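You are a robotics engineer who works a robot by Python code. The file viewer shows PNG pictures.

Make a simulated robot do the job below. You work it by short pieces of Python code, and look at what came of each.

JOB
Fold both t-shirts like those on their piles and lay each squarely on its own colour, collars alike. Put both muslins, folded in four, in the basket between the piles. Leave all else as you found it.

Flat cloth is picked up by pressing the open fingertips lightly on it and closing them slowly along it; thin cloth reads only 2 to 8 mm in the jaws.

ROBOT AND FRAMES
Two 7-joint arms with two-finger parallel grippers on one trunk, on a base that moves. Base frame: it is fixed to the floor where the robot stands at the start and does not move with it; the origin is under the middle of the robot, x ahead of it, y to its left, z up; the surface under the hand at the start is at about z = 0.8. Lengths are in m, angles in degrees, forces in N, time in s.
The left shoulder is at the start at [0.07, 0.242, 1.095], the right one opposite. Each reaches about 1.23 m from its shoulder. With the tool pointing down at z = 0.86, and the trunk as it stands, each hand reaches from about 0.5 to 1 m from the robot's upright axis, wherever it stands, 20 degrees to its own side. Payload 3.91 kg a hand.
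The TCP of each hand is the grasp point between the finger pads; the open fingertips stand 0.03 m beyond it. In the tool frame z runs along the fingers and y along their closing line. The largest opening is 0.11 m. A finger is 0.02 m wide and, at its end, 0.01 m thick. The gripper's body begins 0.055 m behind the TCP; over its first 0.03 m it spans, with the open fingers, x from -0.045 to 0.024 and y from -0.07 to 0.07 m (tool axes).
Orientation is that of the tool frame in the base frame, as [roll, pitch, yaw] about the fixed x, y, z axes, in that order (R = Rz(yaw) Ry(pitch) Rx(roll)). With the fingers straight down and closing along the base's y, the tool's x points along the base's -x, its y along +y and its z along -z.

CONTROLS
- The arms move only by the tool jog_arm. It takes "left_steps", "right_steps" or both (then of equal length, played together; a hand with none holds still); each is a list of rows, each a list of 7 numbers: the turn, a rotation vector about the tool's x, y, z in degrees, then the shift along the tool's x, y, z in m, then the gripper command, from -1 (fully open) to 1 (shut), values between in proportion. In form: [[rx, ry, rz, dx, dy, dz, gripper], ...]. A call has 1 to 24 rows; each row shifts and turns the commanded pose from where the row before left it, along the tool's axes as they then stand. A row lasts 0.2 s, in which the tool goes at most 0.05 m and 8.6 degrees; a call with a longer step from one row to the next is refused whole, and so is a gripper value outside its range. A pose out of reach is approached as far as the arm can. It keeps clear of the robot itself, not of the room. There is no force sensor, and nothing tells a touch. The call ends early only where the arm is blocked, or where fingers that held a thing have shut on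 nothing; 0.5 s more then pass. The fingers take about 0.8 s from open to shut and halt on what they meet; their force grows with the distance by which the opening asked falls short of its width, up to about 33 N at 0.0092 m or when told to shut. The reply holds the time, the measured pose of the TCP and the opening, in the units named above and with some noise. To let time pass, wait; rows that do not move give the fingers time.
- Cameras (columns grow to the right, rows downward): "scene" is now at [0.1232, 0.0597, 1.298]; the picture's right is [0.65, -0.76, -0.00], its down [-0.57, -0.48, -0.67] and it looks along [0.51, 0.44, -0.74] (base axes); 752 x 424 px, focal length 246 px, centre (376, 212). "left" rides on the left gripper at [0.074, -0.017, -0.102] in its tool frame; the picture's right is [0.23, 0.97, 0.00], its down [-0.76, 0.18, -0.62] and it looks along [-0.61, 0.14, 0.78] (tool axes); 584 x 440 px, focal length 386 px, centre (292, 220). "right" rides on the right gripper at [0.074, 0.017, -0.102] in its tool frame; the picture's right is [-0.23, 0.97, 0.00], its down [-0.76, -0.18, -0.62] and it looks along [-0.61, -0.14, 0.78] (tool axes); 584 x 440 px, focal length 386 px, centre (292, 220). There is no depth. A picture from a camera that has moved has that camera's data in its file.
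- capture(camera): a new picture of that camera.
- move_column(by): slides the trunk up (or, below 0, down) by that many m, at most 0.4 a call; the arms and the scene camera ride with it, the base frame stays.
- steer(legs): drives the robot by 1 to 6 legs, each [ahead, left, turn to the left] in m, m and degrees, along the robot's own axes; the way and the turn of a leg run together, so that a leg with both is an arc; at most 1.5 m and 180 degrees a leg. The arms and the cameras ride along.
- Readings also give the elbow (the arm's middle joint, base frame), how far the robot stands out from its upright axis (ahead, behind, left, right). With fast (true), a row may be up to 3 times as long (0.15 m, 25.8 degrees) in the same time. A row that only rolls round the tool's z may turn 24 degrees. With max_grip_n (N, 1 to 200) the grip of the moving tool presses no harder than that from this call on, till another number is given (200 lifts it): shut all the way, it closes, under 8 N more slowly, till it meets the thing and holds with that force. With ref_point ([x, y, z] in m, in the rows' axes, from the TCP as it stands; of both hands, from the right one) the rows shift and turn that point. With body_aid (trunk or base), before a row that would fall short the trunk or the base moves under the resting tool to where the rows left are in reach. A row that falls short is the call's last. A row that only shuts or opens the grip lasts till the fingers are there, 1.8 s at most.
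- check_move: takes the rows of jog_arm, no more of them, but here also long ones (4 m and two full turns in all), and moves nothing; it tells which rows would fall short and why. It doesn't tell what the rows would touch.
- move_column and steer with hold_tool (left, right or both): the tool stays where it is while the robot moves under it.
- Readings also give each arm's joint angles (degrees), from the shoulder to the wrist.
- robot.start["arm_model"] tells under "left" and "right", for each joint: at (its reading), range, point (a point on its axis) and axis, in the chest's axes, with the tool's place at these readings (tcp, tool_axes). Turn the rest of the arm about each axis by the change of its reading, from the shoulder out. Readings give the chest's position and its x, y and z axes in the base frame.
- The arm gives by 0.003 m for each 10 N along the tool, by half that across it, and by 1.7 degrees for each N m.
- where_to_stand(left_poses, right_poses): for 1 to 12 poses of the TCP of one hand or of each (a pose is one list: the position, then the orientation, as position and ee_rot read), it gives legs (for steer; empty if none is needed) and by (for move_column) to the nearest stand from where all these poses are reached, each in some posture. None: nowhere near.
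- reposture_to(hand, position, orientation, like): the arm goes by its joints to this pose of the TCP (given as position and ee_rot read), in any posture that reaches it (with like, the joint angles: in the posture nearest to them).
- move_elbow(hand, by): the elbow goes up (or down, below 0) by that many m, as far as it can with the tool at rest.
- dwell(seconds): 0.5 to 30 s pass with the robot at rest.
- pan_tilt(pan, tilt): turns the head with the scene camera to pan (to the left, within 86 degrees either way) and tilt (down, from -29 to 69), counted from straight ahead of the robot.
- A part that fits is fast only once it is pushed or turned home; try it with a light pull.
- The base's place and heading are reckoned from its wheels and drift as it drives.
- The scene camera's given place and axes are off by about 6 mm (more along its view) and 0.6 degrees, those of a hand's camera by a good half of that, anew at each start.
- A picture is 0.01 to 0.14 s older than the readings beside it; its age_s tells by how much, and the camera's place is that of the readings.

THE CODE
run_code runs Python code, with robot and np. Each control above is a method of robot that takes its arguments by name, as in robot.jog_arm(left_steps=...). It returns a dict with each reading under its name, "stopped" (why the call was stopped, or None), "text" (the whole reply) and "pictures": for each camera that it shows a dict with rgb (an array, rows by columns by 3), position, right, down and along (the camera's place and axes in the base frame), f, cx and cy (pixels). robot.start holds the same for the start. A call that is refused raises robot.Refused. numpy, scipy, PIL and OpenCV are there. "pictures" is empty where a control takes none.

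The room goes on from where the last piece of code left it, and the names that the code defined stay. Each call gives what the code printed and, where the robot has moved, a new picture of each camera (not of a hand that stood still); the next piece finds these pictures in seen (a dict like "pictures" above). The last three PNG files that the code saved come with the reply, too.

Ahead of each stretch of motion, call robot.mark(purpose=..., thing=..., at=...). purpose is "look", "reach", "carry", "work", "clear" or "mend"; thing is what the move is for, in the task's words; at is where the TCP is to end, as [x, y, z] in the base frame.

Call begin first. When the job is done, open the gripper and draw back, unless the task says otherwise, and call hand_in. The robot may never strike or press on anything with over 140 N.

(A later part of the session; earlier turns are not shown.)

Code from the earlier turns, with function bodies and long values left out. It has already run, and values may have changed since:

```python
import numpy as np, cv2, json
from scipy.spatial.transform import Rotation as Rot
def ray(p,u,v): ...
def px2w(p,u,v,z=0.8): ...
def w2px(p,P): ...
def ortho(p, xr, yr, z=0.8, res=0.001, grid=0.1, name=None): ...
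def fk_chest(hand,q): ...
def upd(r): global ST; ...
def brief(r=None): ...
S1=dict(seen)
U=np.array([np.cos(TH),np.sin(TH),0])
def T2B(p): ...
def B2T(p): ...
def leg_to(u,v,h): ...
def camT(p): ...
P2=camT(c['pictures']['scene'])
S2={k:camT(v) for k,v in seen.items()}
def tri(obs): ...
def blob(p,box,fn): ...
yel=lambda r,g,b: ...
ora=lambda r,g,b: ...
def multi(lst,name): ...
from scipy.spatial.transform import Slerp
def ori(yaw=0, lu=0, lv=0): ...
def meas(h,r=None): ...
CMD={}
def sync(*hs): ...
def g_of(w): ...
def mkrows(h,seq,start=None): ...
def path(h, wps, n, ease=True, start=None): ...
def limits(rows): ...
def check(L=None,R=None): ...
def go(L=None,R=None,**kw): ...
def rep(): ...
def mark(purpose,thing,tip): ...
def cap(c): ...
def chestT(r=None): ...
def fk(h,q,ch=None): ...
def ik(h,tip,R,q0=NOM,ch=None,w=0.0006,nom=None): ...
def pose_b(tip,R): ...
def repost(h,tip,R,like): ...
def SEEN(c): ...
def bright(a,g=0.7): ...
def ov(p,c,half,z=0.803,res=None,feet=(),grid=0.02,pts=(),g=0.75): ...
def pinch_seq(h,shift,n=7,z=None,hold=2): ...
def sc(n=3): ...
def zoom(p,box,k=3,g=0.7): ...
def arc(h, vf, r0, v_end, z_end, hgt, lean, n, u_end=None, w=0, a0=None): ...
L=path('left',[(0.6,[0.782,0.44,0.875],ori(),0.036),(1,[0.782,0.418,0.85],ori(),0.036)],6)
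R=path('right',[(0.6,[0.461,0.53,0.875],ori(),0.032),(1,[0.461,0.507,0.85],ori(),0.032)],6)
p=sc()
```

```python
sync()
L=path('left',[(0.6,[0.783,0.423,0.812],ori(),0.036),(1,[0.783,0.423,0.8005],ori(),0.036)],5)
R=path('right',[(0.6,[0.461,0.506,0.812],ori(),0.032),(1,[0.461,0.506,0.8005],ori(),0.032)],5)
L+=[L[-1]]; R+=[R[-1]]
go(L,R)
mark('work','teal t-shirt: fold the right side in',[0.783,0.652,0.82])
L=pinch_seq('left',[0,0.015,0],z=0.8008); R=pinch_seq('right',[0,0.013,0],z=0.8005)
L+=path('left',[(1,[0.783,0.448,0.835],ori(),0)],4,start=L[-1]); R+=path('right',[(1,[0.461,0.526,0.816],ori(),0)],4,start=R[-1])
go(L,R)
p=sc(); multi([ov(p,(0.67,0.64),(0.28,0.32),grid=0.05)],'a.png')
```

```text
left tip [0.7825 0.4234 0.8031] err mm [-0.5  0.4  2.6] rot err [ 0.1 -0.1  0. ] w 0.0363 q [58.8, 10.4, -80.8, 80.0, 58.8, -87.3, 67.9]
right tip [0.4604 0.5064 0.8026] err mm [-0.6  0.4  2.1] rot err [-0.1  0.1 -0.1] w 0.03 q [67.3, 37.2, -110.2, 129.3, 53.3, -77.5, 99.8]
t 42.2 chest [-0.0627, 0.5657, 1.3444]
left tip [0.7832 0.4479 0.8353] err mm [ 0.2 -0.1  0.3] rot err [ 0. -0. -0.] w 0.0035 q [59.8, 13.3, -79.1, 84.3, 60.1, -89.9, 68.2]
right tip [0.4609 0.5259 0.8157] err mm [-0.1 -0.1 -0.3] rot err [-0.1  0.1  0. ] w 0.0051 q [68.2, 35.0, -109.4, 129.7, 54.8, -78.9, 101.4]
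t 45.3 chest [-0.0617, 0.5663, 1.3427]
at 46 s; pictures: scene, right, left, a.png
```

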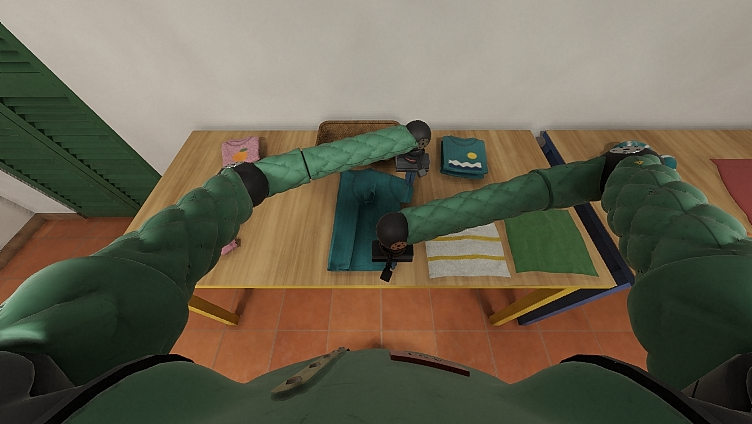

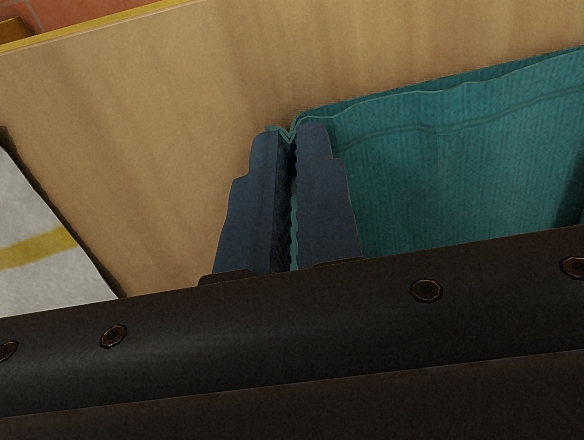

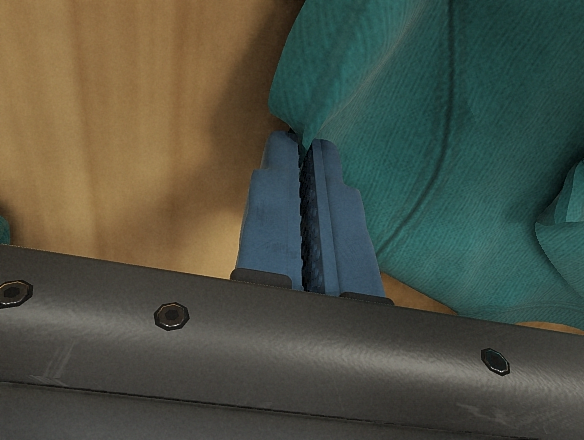

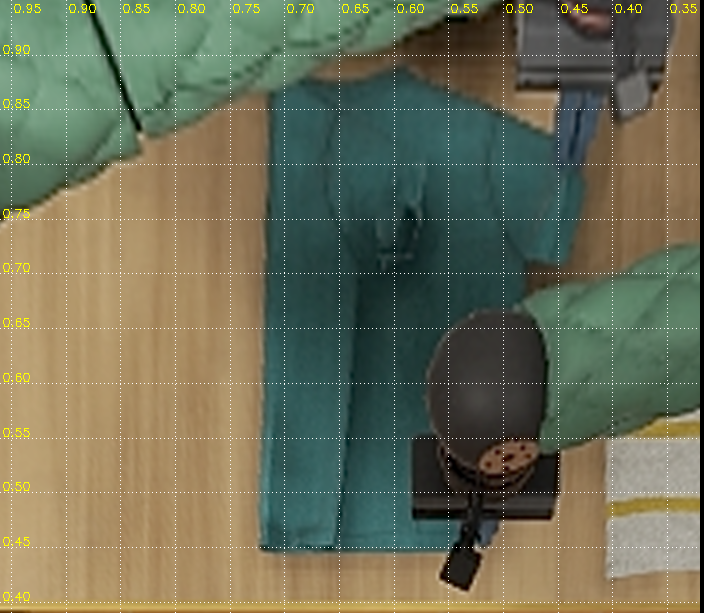

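```python
L=arc('left',0.546,0.112,0.638,0.828,0.078,25,12); R=arc('right',0.552,0.03,0.575,0.816,0.02,20,12)
if check(L,R): go(L,R)
p=sc(); multi([ov(p,(0.67,0.64),(0.28,0.32),grid=0.05),ov(cap('right'),(0.48,0.58),0.08,z=0.806)],'a.png')
```

```text
left 12 rows, max step [0.036 3.178]
right 12 rows, max step [0.011 2.542]
every row is in reach
left tip [0.783  0.6379 0.8291] err mm [-0.  -0.1  1.1] rot err [-0.2  0.1  0. ] w 0.0035 q [48.7, 36.4, -66.1, 95.8, 73.4, -70.1, 49.6]
right tip [0.4603 0.5751 0.8156] err mm [-0.7  0.1 -0.4] rot err [-0.4  0.2 -0.1] w 0.0051 q [69.8, 19.2, -111.1, 120.9, 64.8, -97.0, 108.6]
t 49.1 chest [-0.0627, 0.5702, 1.3442]
at 50 s; pictures: scene, right, left, a.png
```

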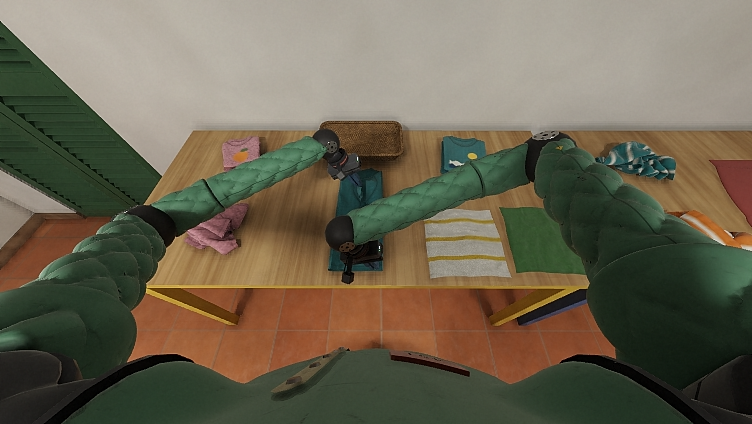

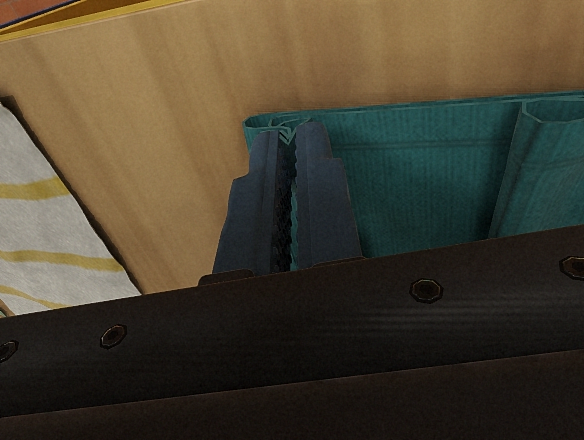

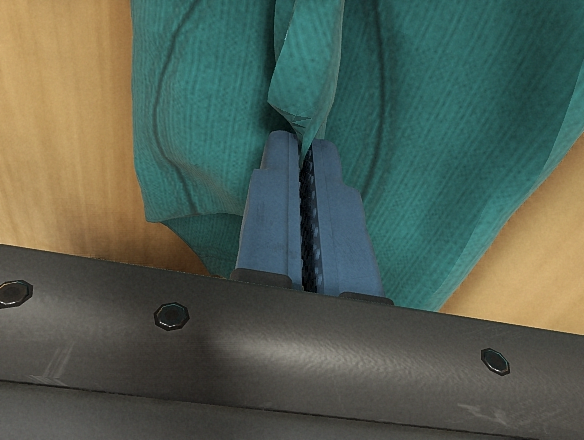

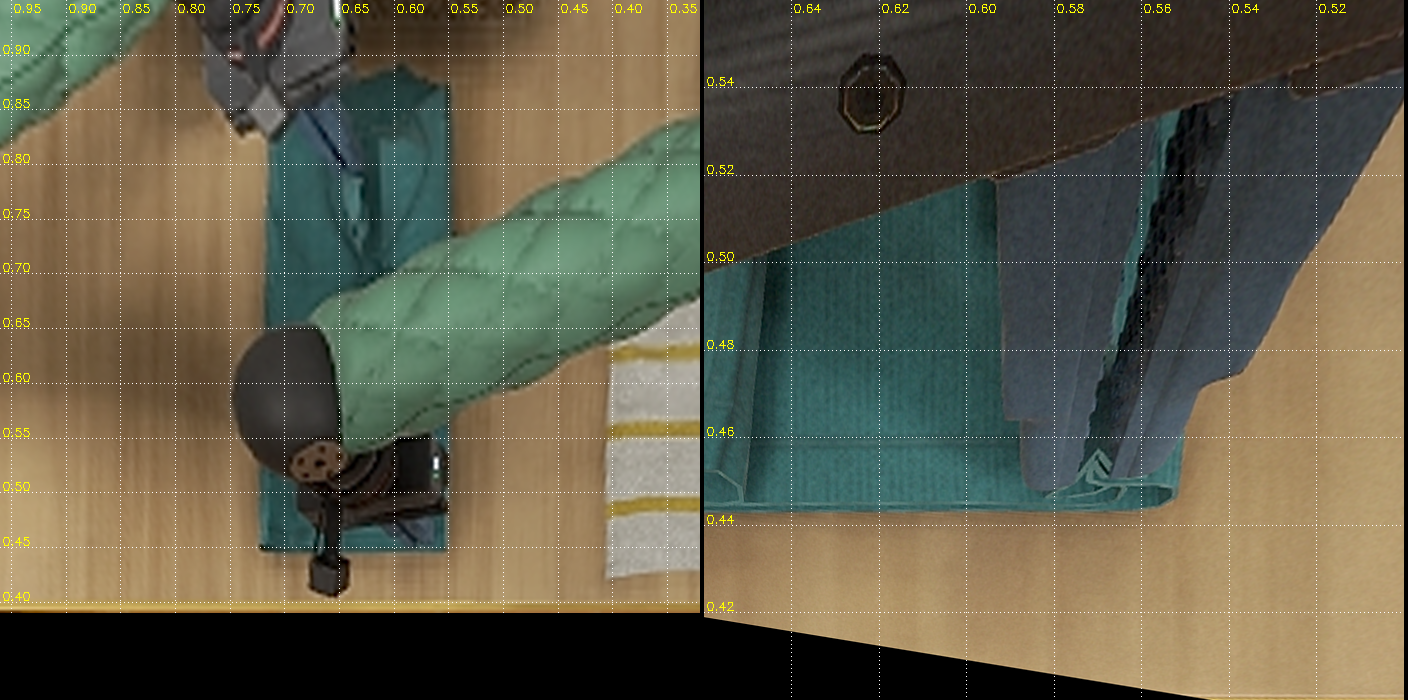

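```python
s1l=camT(S1['left'])
multi([ov(q,(1.02,0.645),(0.16,0.22),z=0.86,grid=0.05,res=0.0009) for q in (P2,S2['right'],s1l)],'a.png')
multi([ov(q,(1.02,0.645),(0.16,0.22),z=0.80,grid=0.05,res=0.0009) for q in (P2,S2['right'],s1l)],'b.png')
```

```text
at 50 s; pictures: a.png, b.png
```

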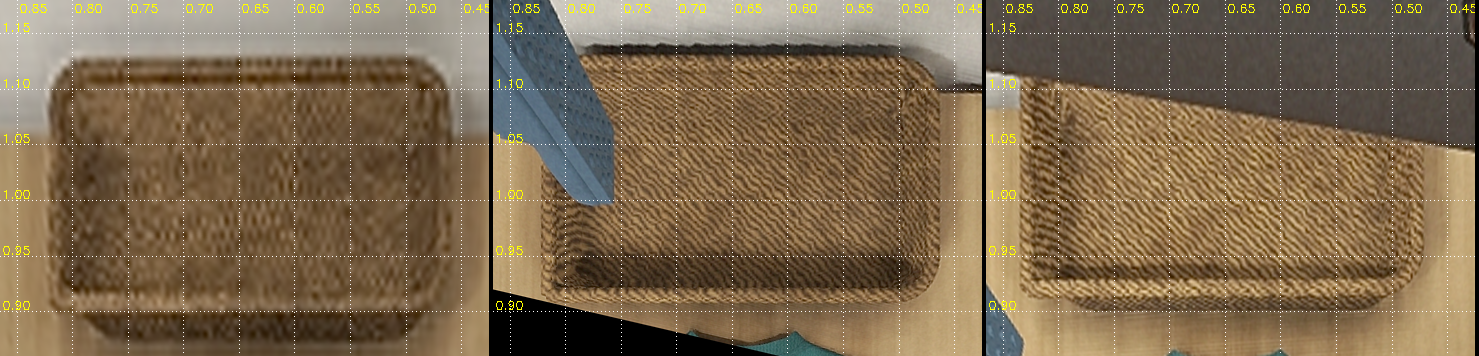

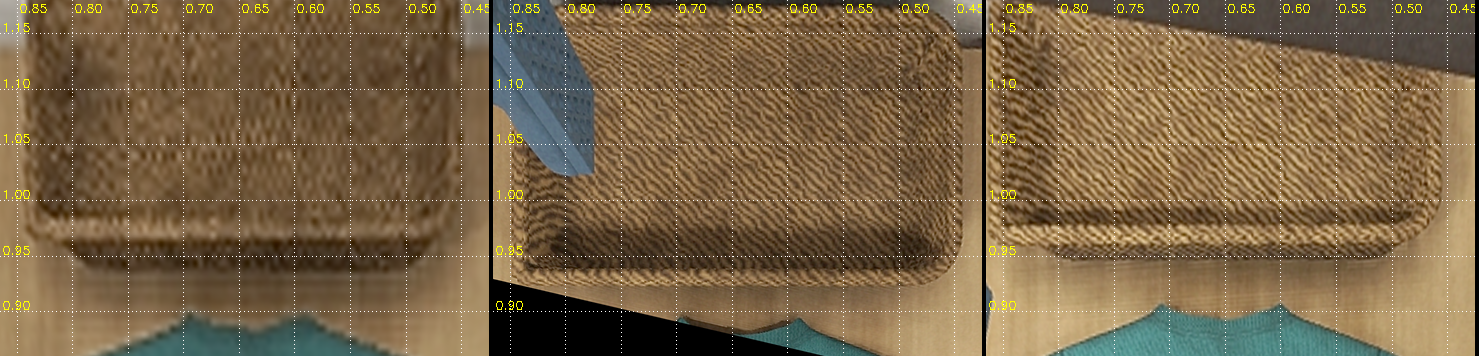

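```python
mark('clear','teal t-shirt: let go of the right side',[0.783,0.70,0.86])
L=path('left',[(0.35,[0.783,0.648,0.827],ori(lv=18),0.03),(0.75,[0.783,0.69,0.828],ori(lv=10),0.034),(1,[0.775,0.71,0.86],ori(lv=5),0.04)],8,ease=False)
R=path('right',[(0.35,[0.461,0.582,0.817],ori(lv=18),0.03),(0.75,[0.461,0.615,0.826],ori(lv=10),0.034),(1,[0.461,0.62,0.855],ori(lv=5),0.04)],8,ease=False)
go(L,R)
mark('reach','teal t-shirt: hem corners',[0.473,0.705,0.80])
L=path('left',[(0.6,[0.57,0.735,0.895],ori(-62),0.04),(1,[0.473,0.706,0.86],ori(-90),0.04)],14)
R=path('right',[(0.6,[0.47,0.56,0.88],ori(62),0.04),(1,[0.473,0.569,0.86],ori(90),0.04)],14)
if check(L,R): go(L,R)
p=sc(); multi([ov(p,(0.67,0.64),(0.28,0.32),grid=0.05)],'a.png')
multi([ov(cap('left'),(0.52,0.65),0.12,z=0.808,feet=[(*CMD['left'],0.04)]),ov(cap('right'),(0.52,0.62),0.12,z=0.808,feet=[(*CMD['right'],0.04)])],'b.png')
```

```text
left tip [0.7754 0.7104 0.8616] err mm [0.4 0.4 1.6] rot err [0.2 0.2 0.2] w 0.0406 q [56.1, 39.2, -72.1, 100.1, 66.2, -85.6, 57.0]
right tip [0.4606 0.6206 0.8541] err mm [-0.4  0.6 -0.9] rot err [-0.1  0.3  0. ] w 0.0402 q [69.5, 22.0, -105.3, 125.3, 62.3, -88.1, 107.6]
t 53.0 chest [-0.0626, 0.5705, 1.3431]
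left 14 rows, max step [ 0.034 11.339]
right 14 rows, max step [ 0.012 11.339]
every row is in reach
Traceback (most recent call last):
  File "code22", line 9, in <module>
    if check(L,R): go(L,R)
                   ~~^^^^^
  File "code8", line 47, in go
    r=upd(robot.jog_arm(**args,**kw))
          ~~~~~~~~~~~~~^^^^^^^^^^^^^
Refused: row 5 steps farther than a row can; nothing moved
at 53 s; pictures: scene, right, left
```

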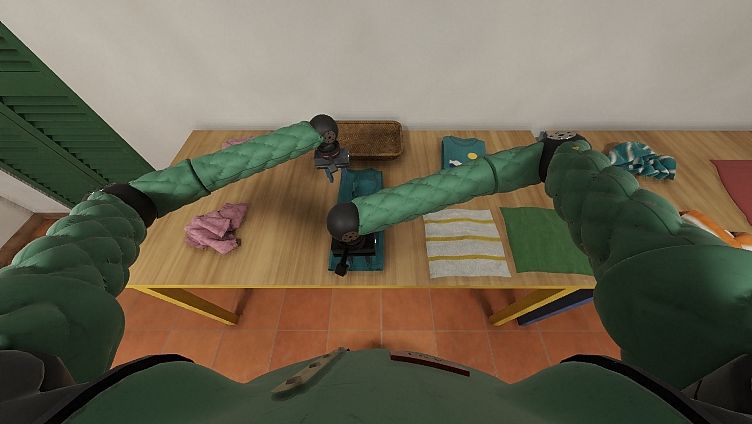

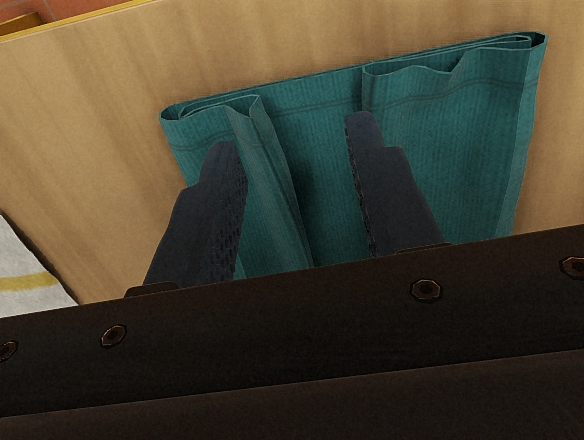

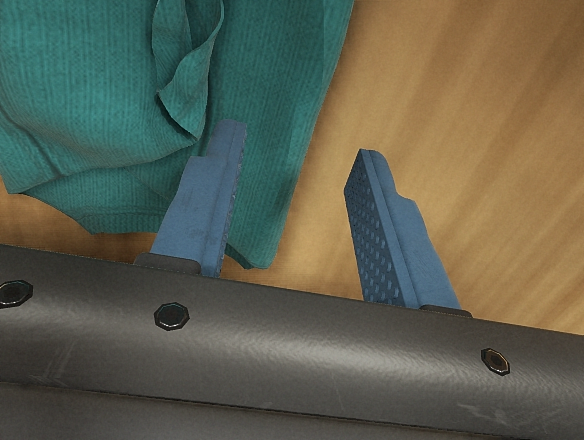

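```python
p=sc(); pl=cap('left'); pr=cap('right')
multi([ov(p,(0.67,0.64),(0.25,0.14),z=0.812,grid=0.05),ov(pl,(0.80,0.64),(0.11,0.11),z=0.825),ov(pr,(0.51,0.64),(0.09,0.1),z=0.812,res=0.0004)],'a.png')
multi([zoom(pl,(0,0,360,280),2),zoom(pr,(140,20,560,280),2)],'b.png')
```

```text
at 53 s; pictures: a.png, b.png
```

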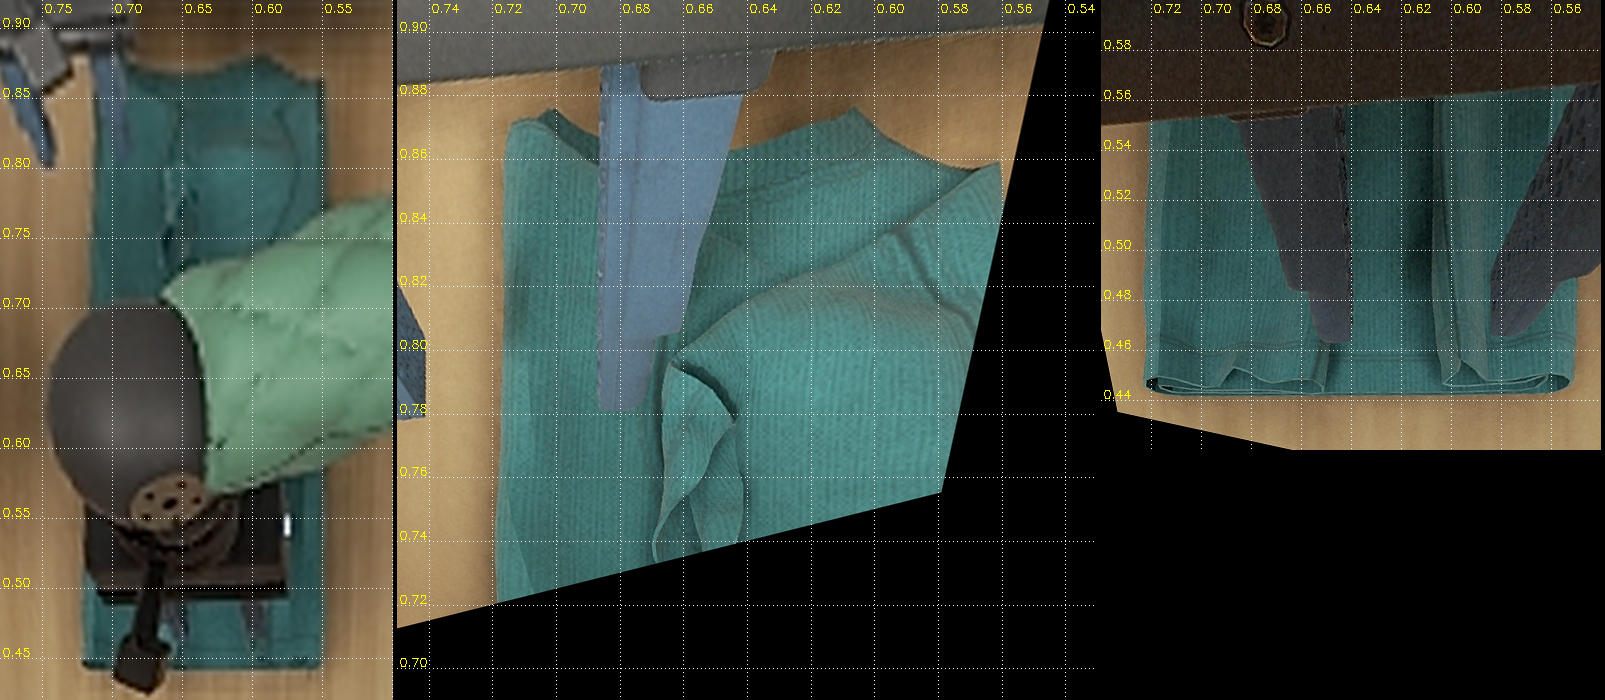

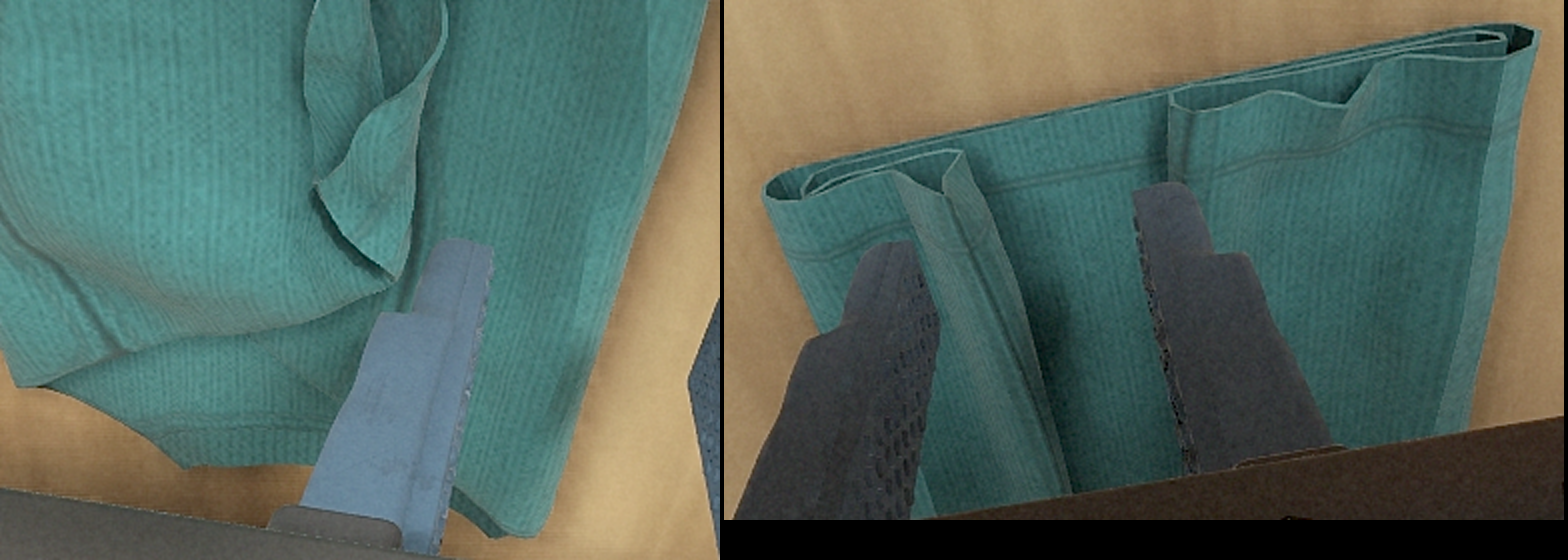

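```python
def both(wl,wr,n=4,ease=True,sl=None,sr=None,vmax=0.047,rmax=8.3):
    while True:
        L=path('left',wl,n,ease,start=sl) if wl else None; R=path('right',wr,n,ease,start=sr) if wr else None
        ok=True
        for h,q,st in (('left',L,sl),('right',R,sr)):
            if q:
                a,b=limits(mkrows(h,q,start=None if st is None else st[:2])); ok&=(a<=vmax and b<=rmax)
        if ok: return L,R
        n+=1
sync()
L,R=both([(0.6,[0.59,0.735,0.895],ori(-54),0.04),(1,[0.473,0.706,0.86],ori(-90),0.04)],[(0.6,[0.47,0.56,0.88],ori(54),0.04),(1,[0.473,0.569,0.86],ori(90),0.04)])
if check(L,R): go(L,R)
p=sc(); multi([ov(p,(0.67,0.64),(0.28,0.32),grid=0.05)],'a.png')
multi([ov(cap('left'),(0.52,0.65),0.12,z=0.808,feet=[(*CMD['left'],0.04)]),ov(cap('right'),(0.52,0.62),0.12,z=0.808,feet=[(*CMD['right'],0.04)])],'b.png')
```

```text
left 17 rows, max step [0.028 8.251]
right 17 rows, max step [0.01  8.221]
every row is in reach
left tip [0.4725 0.7071 0.8591] err mm [-0.5  1.1 -0.9] rot err [-0.4 -0.2 -0.5] w 0.0406 q [55.6, 49.8, -90.7, 135.3, 54.5, -86.7, -3.8]
right tip [0.4728 0.5691 0.8609] err mm [-0.2  0.1  0.9] rot err [-0.3  0.  -0.1] w 0.0402 q [82.8, 26.3, -118.1, 129.3, 63.6, -71.2, 19.3]
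t 56.7 chest [-0.0643, 0.57, 1.3434]
at 57 s; pictures: scene, right, left, a.png, b.png
```

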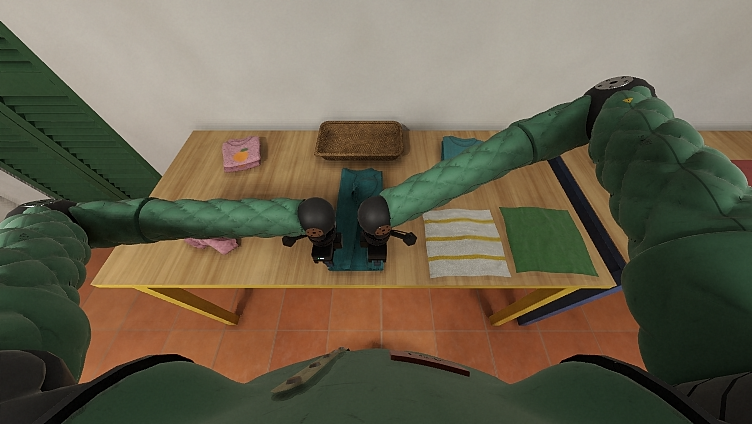

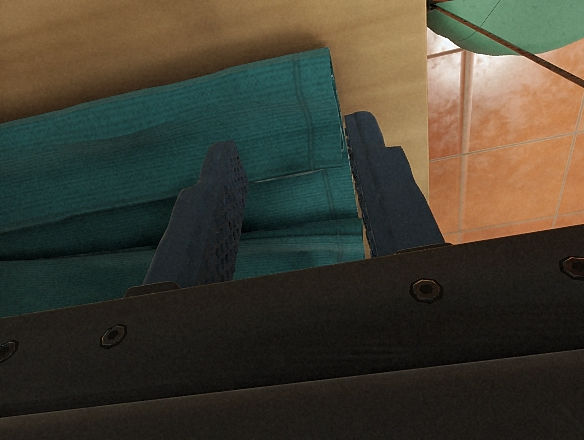

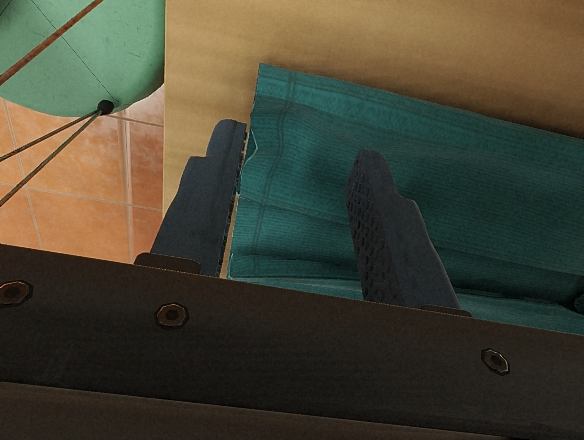

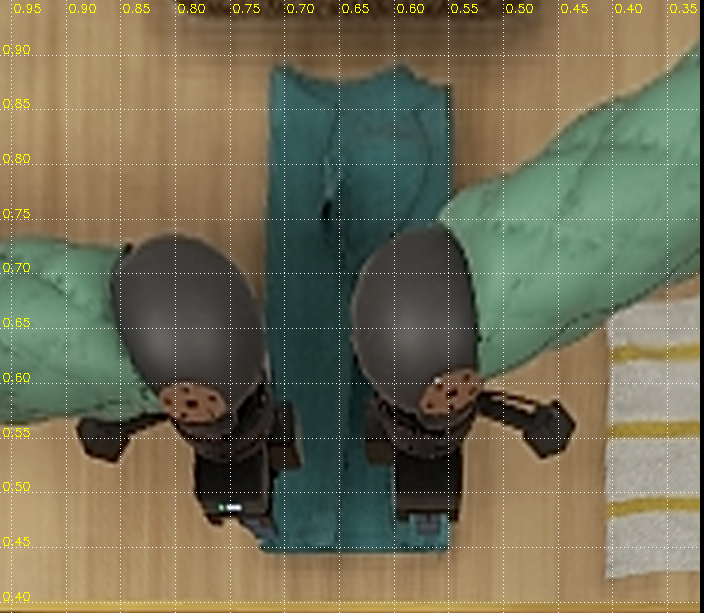

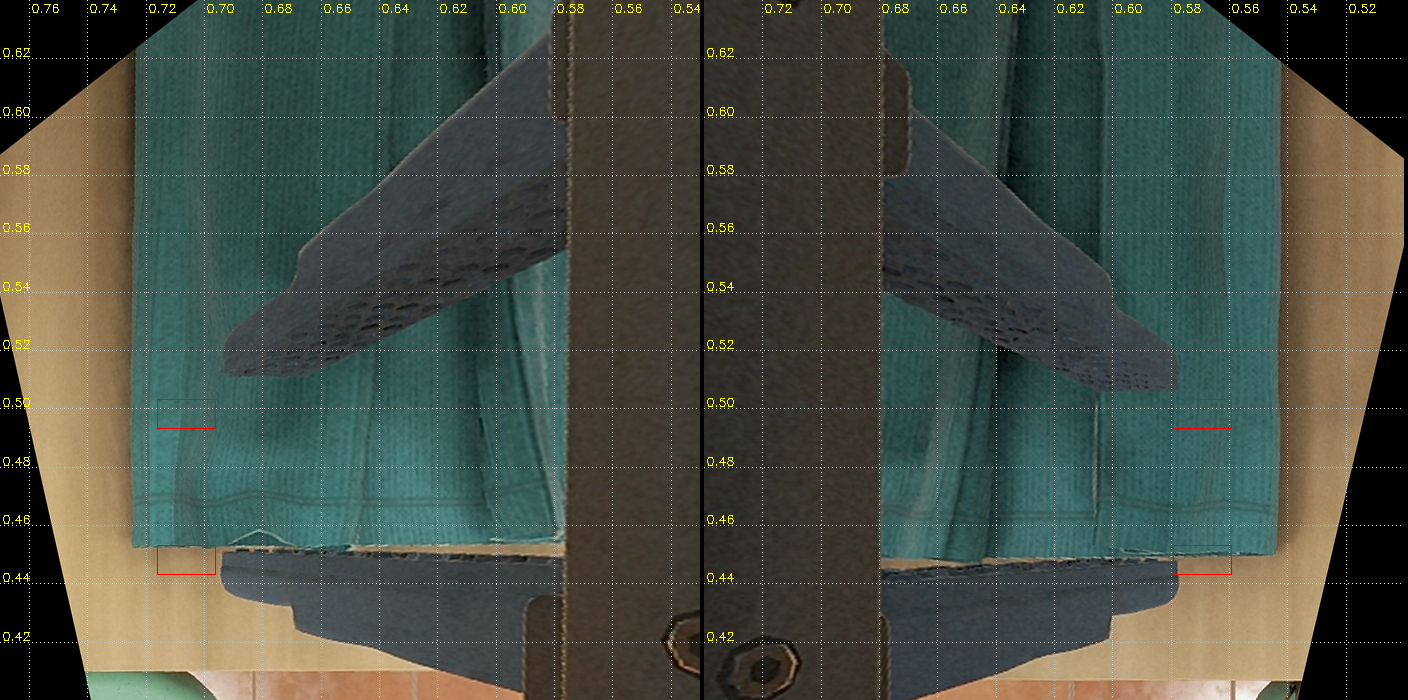

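```python
sync()
L,R=both([(0.6,[0.466,0.705,0.816],ori(-90,lu=-6),0.044),(1,[0.466,0.705,0.8018],ori(-90,lu=-6),0.044)],[(0.6,[0.466,0.568,0.816],ori(90,lu=-6),0.044),(1,[0.466,0.568,0.8018],ori(90,lu=-6),0.044)],n=6)
go(L,R)
mark('work','teal t-shirt: fold the hem up to the collar',[0.82,0.70,0.835])
L=pinch_seq('left',[0.017,0,0.0015]); R=pinch_seq('right',[0.017,0,0.0015])
L+=path('left',[(1,[0.492,0.705,0.84],ori(-90,lu=-3),0)],4,start=L[-1]); R+=path('right',[(1,[0.492,0.568,0.84],ori(90,lu=-3),0)],4,start=R[-1])
go(L,R)
p=sc(); multi([ov(p,(0.67,0.64),(0.28,0.32),grid=0.05)],'a.png')
multi([zoom(cap('left'),(180,20,420,260)),zoom(cap('right'),(170,20,410,260))],'b.png')
```

```text
left tip [0.4663 0.7054 0.8034] err mm [0.3 0.4 1.6] rot err [0.2 0.  0.3] w 0.0437 q [51.1, 48.9, -94.3, 133.3, 41.7, -84.3, -1.3]
right tip [0.4658 0.5684 0.8036] err mm [-0.2  0.4  1.8] rot err [ 0.3 -0.3  0.1] w 0.0441 q [78.3, 24.8, -122.3, 127.9, 50.1, -71.5, 24.6]
t 58.2 chest [-0.0653, 0.5696, 1.344]
left tip [0.492  0.7048 0.8399] err mm [-0.  -0.2 -0.1] rot err [0.4 0.2 0.1] w 0.0043 q [55.1, 48.7, -91.6, 132.8, 50.8, -85.9, -3.7]
right tip [0.4918 0.5678 0.8403] err mm [-0.2 -0.2  0.3] rot err [ 0.1 -0.2  0.1] w 0.0074 q [82.1, 26.1, -119.6, 127.4, 58.9, -70.2, 19.5]
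t 62.0 chest [-0.0641, 0.5698, 1.3442]
at 62 s; pictures: scene, right, left, a.png, b.png
```

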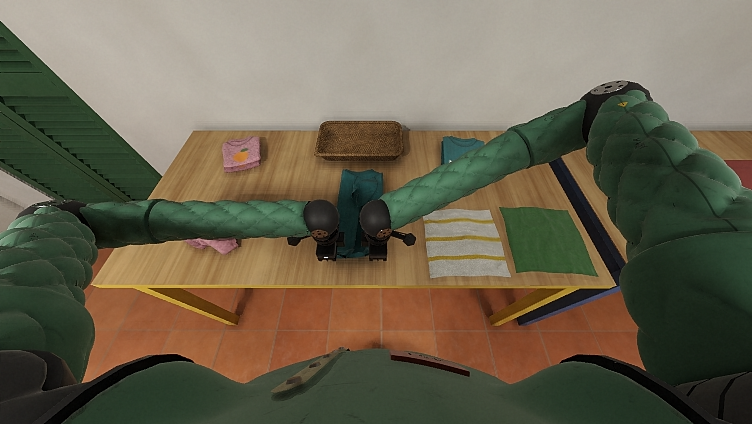

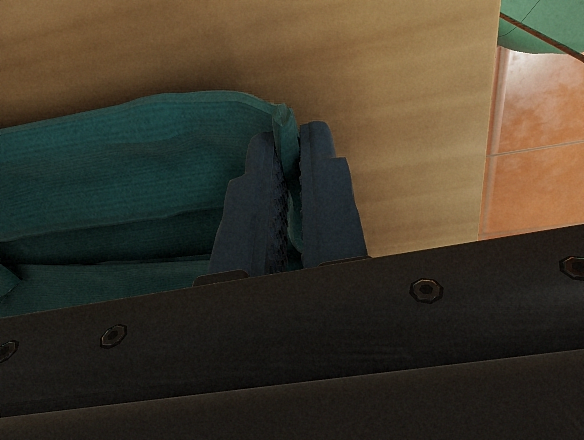

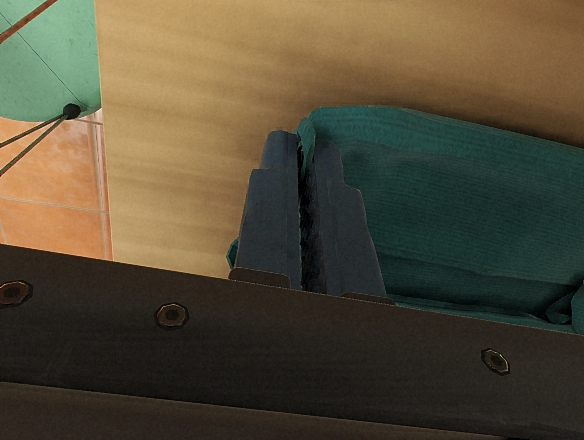

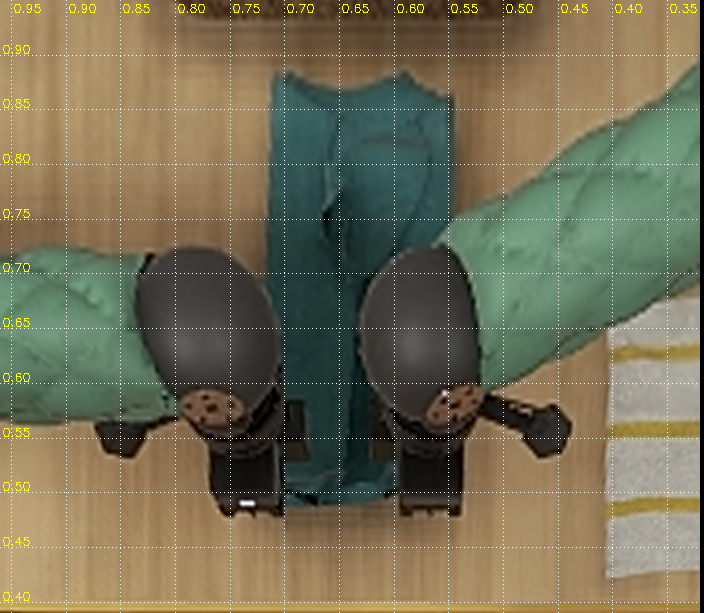

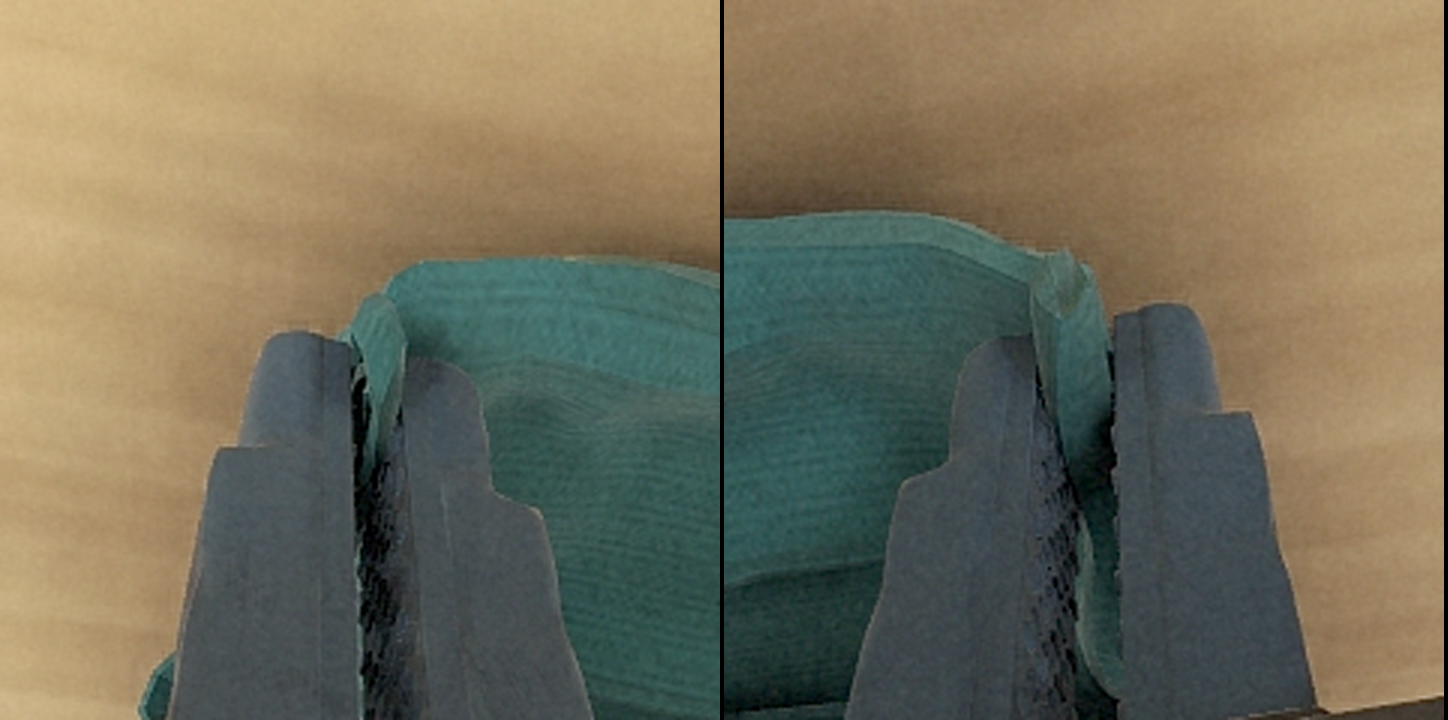

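```python
def arc2(h,dirv,p_end,hgt,R_end,w=0,z0=0.802,a0=None):
    # waypoints of a fold arc from the commanded pose to p_end (half ellipse)
    p,R=CMD[h]; p_end=np.asarray(p_end,float)
    a0=np.arcsin(np.clip((p[2]-z0)/hgt,0,1)) if a0 is None else a0
    sl=Slerp([0,1],Rot.from_matrix(np.array([R,R_end]))); wps=[]
    for f in np.linspace(0,1,9)[1:]:
        a=a0+(np.pi-a0)*f; k=(np.cos(a0)-np.cos(a))/(np.cos(a0)+1)
        q=p+(p_end-p)*k; q[2]=z0+(p_end[2]-z0)*k+hgt*np.sin(a); wps.append((f,q,sl(f).as_matrix(),w))
    return wps
L,R=both(arc2('left',U,[0.818,0.699,0.836],0.12,ori(-90,lu=25)),arc2('right',U,[0.818,0.562,0.836],0.12,ori(90,lu=25)),n=16,vmax=0.04)
if check(L,R): go(L,R)
p=sc(); multi([ov(p,(0.72,0.64),(0.22,0.25),z=0.815,grid=0.05)],'a.png')
multi([ov(cap('left'),(0.77,0.64),0.14,z=0.82),ov(cap('right'),(0.77,0.62),0.14,z=0.82)],'b.png')
```

```text
left 19 rows, max step [0.039 2.281]
right 19 rows, max step [0.039 2.281]
every row is in reach
left tip [0.818  0.7004 0.8355] err mm [-0.   1.4 -0.5] rot err [0.1 0.1 0.1] w 0.0043 q [65.4, 28.4, -82.7, 75.5, 87.9, -97.0, -42.7]
right tip [0.8171 0.5628 0.8376] err mm [-0.9  0.8  1.6] rot err [ 0.  -0.6  0.2] w 0.007 q [80.0, 17.3, -107.6, 71.4, 106.8, -81.8, -39.4]
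t 66.4 chest [-0.0593, 0.5699, 1.3439]
at 67 s; pictures: scene, right, left, a.png, b.png
```

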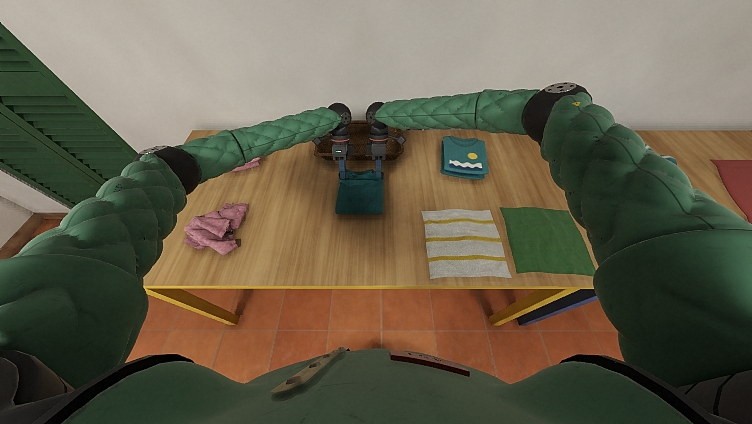

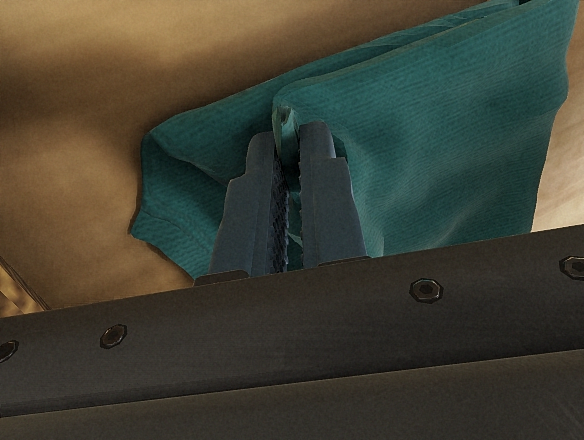

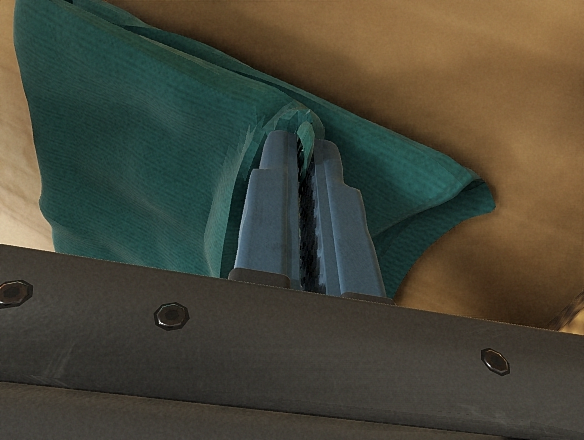

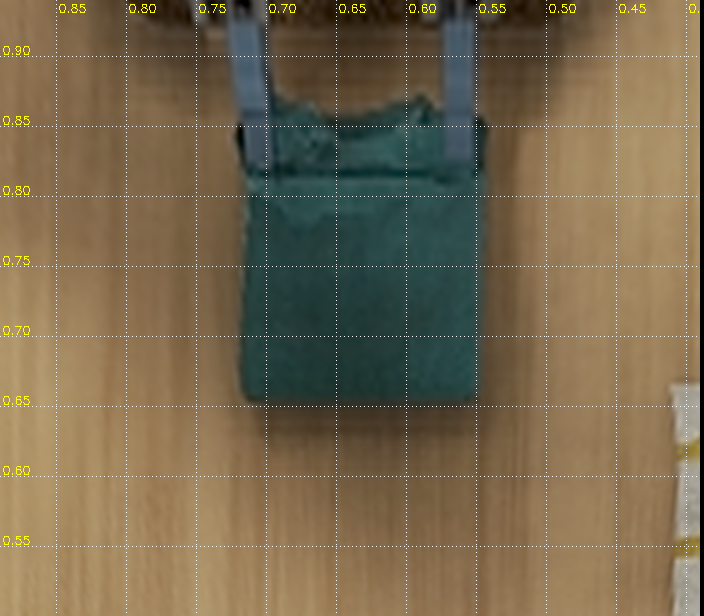

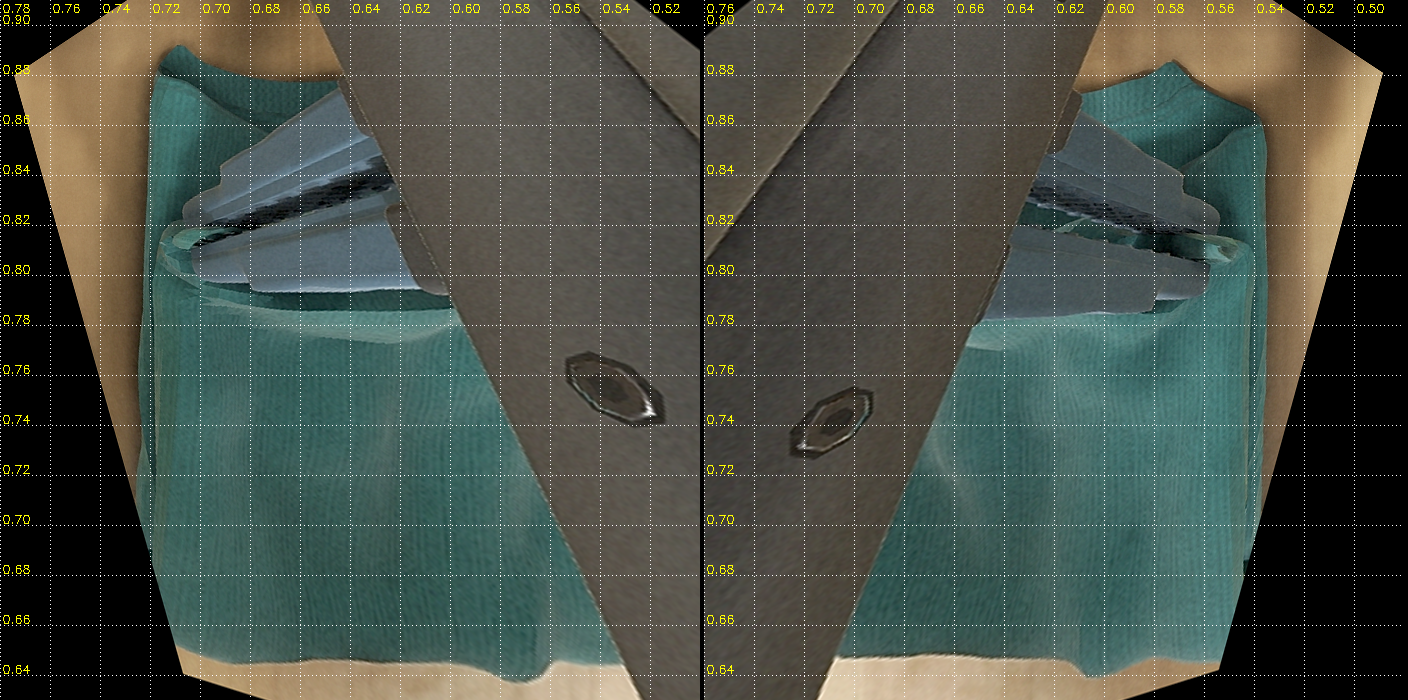

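```python
mark('clear','teal t-shirt: let go of the hem and smooth it',[0.86,0.70,0.89])
def wp_rel(v,yaw): return [(0.2,[0.826,v,0.837],ori(yaw,lu=12),0),(0.42,[0.824,v,0.833],ori(yaw,lu=-4),0.026),(0.55,[0.832,v,0.828],ori(yaw,lu=-12),0.026),(0.8,[0.868,v,0.829],ori(yaw,lu=-15),0.022),(1,[0.865,v,0.885],ori(yaw,lu=-10),0.03)]
L,R=both(wp_rel(0.699,-90),wp_rel(0.562,90),n=15,ease=False)
if check(L,R): go(L,R)
p=sc(); multi([ov(p,(0.75,0.64),(0.17,0.2),z=0.82,grid=0.05)],'a.png')
multi([ov(cap('left'),(0.78,0.64),0.14,z=0.82),ov(cap('right'),(0.78,0.62),0.14,z=0.82)],'b.png')
```

```text
left 15 rows, max step [0.027 4.848]
right 15 rows, max step [0.027 4.848]
every row is in reach
left tip [0.8644 0.7013 0.8844] err mm [-0.6  2.3 -0.6] rot err [ 0.1 -0.1  0.2] w 0.0296 q [68.1, 35.9, -84.2, 93.5, 62.6, -78.6, -30.7]
right tip [0.864  0.5634 0.8876] err mm [-1.   1.4  2.6] rot err [-0.1 -0.3  0.2] w 0.03 q [89.2, 22.0, -114.1, 89.3, 78.1, -61.9, -17.5]
t 70.2 chest [-0.061, 0.5701, 1.3416]
at 70 s; pictures: scene, right, left, a.png, b.png
```

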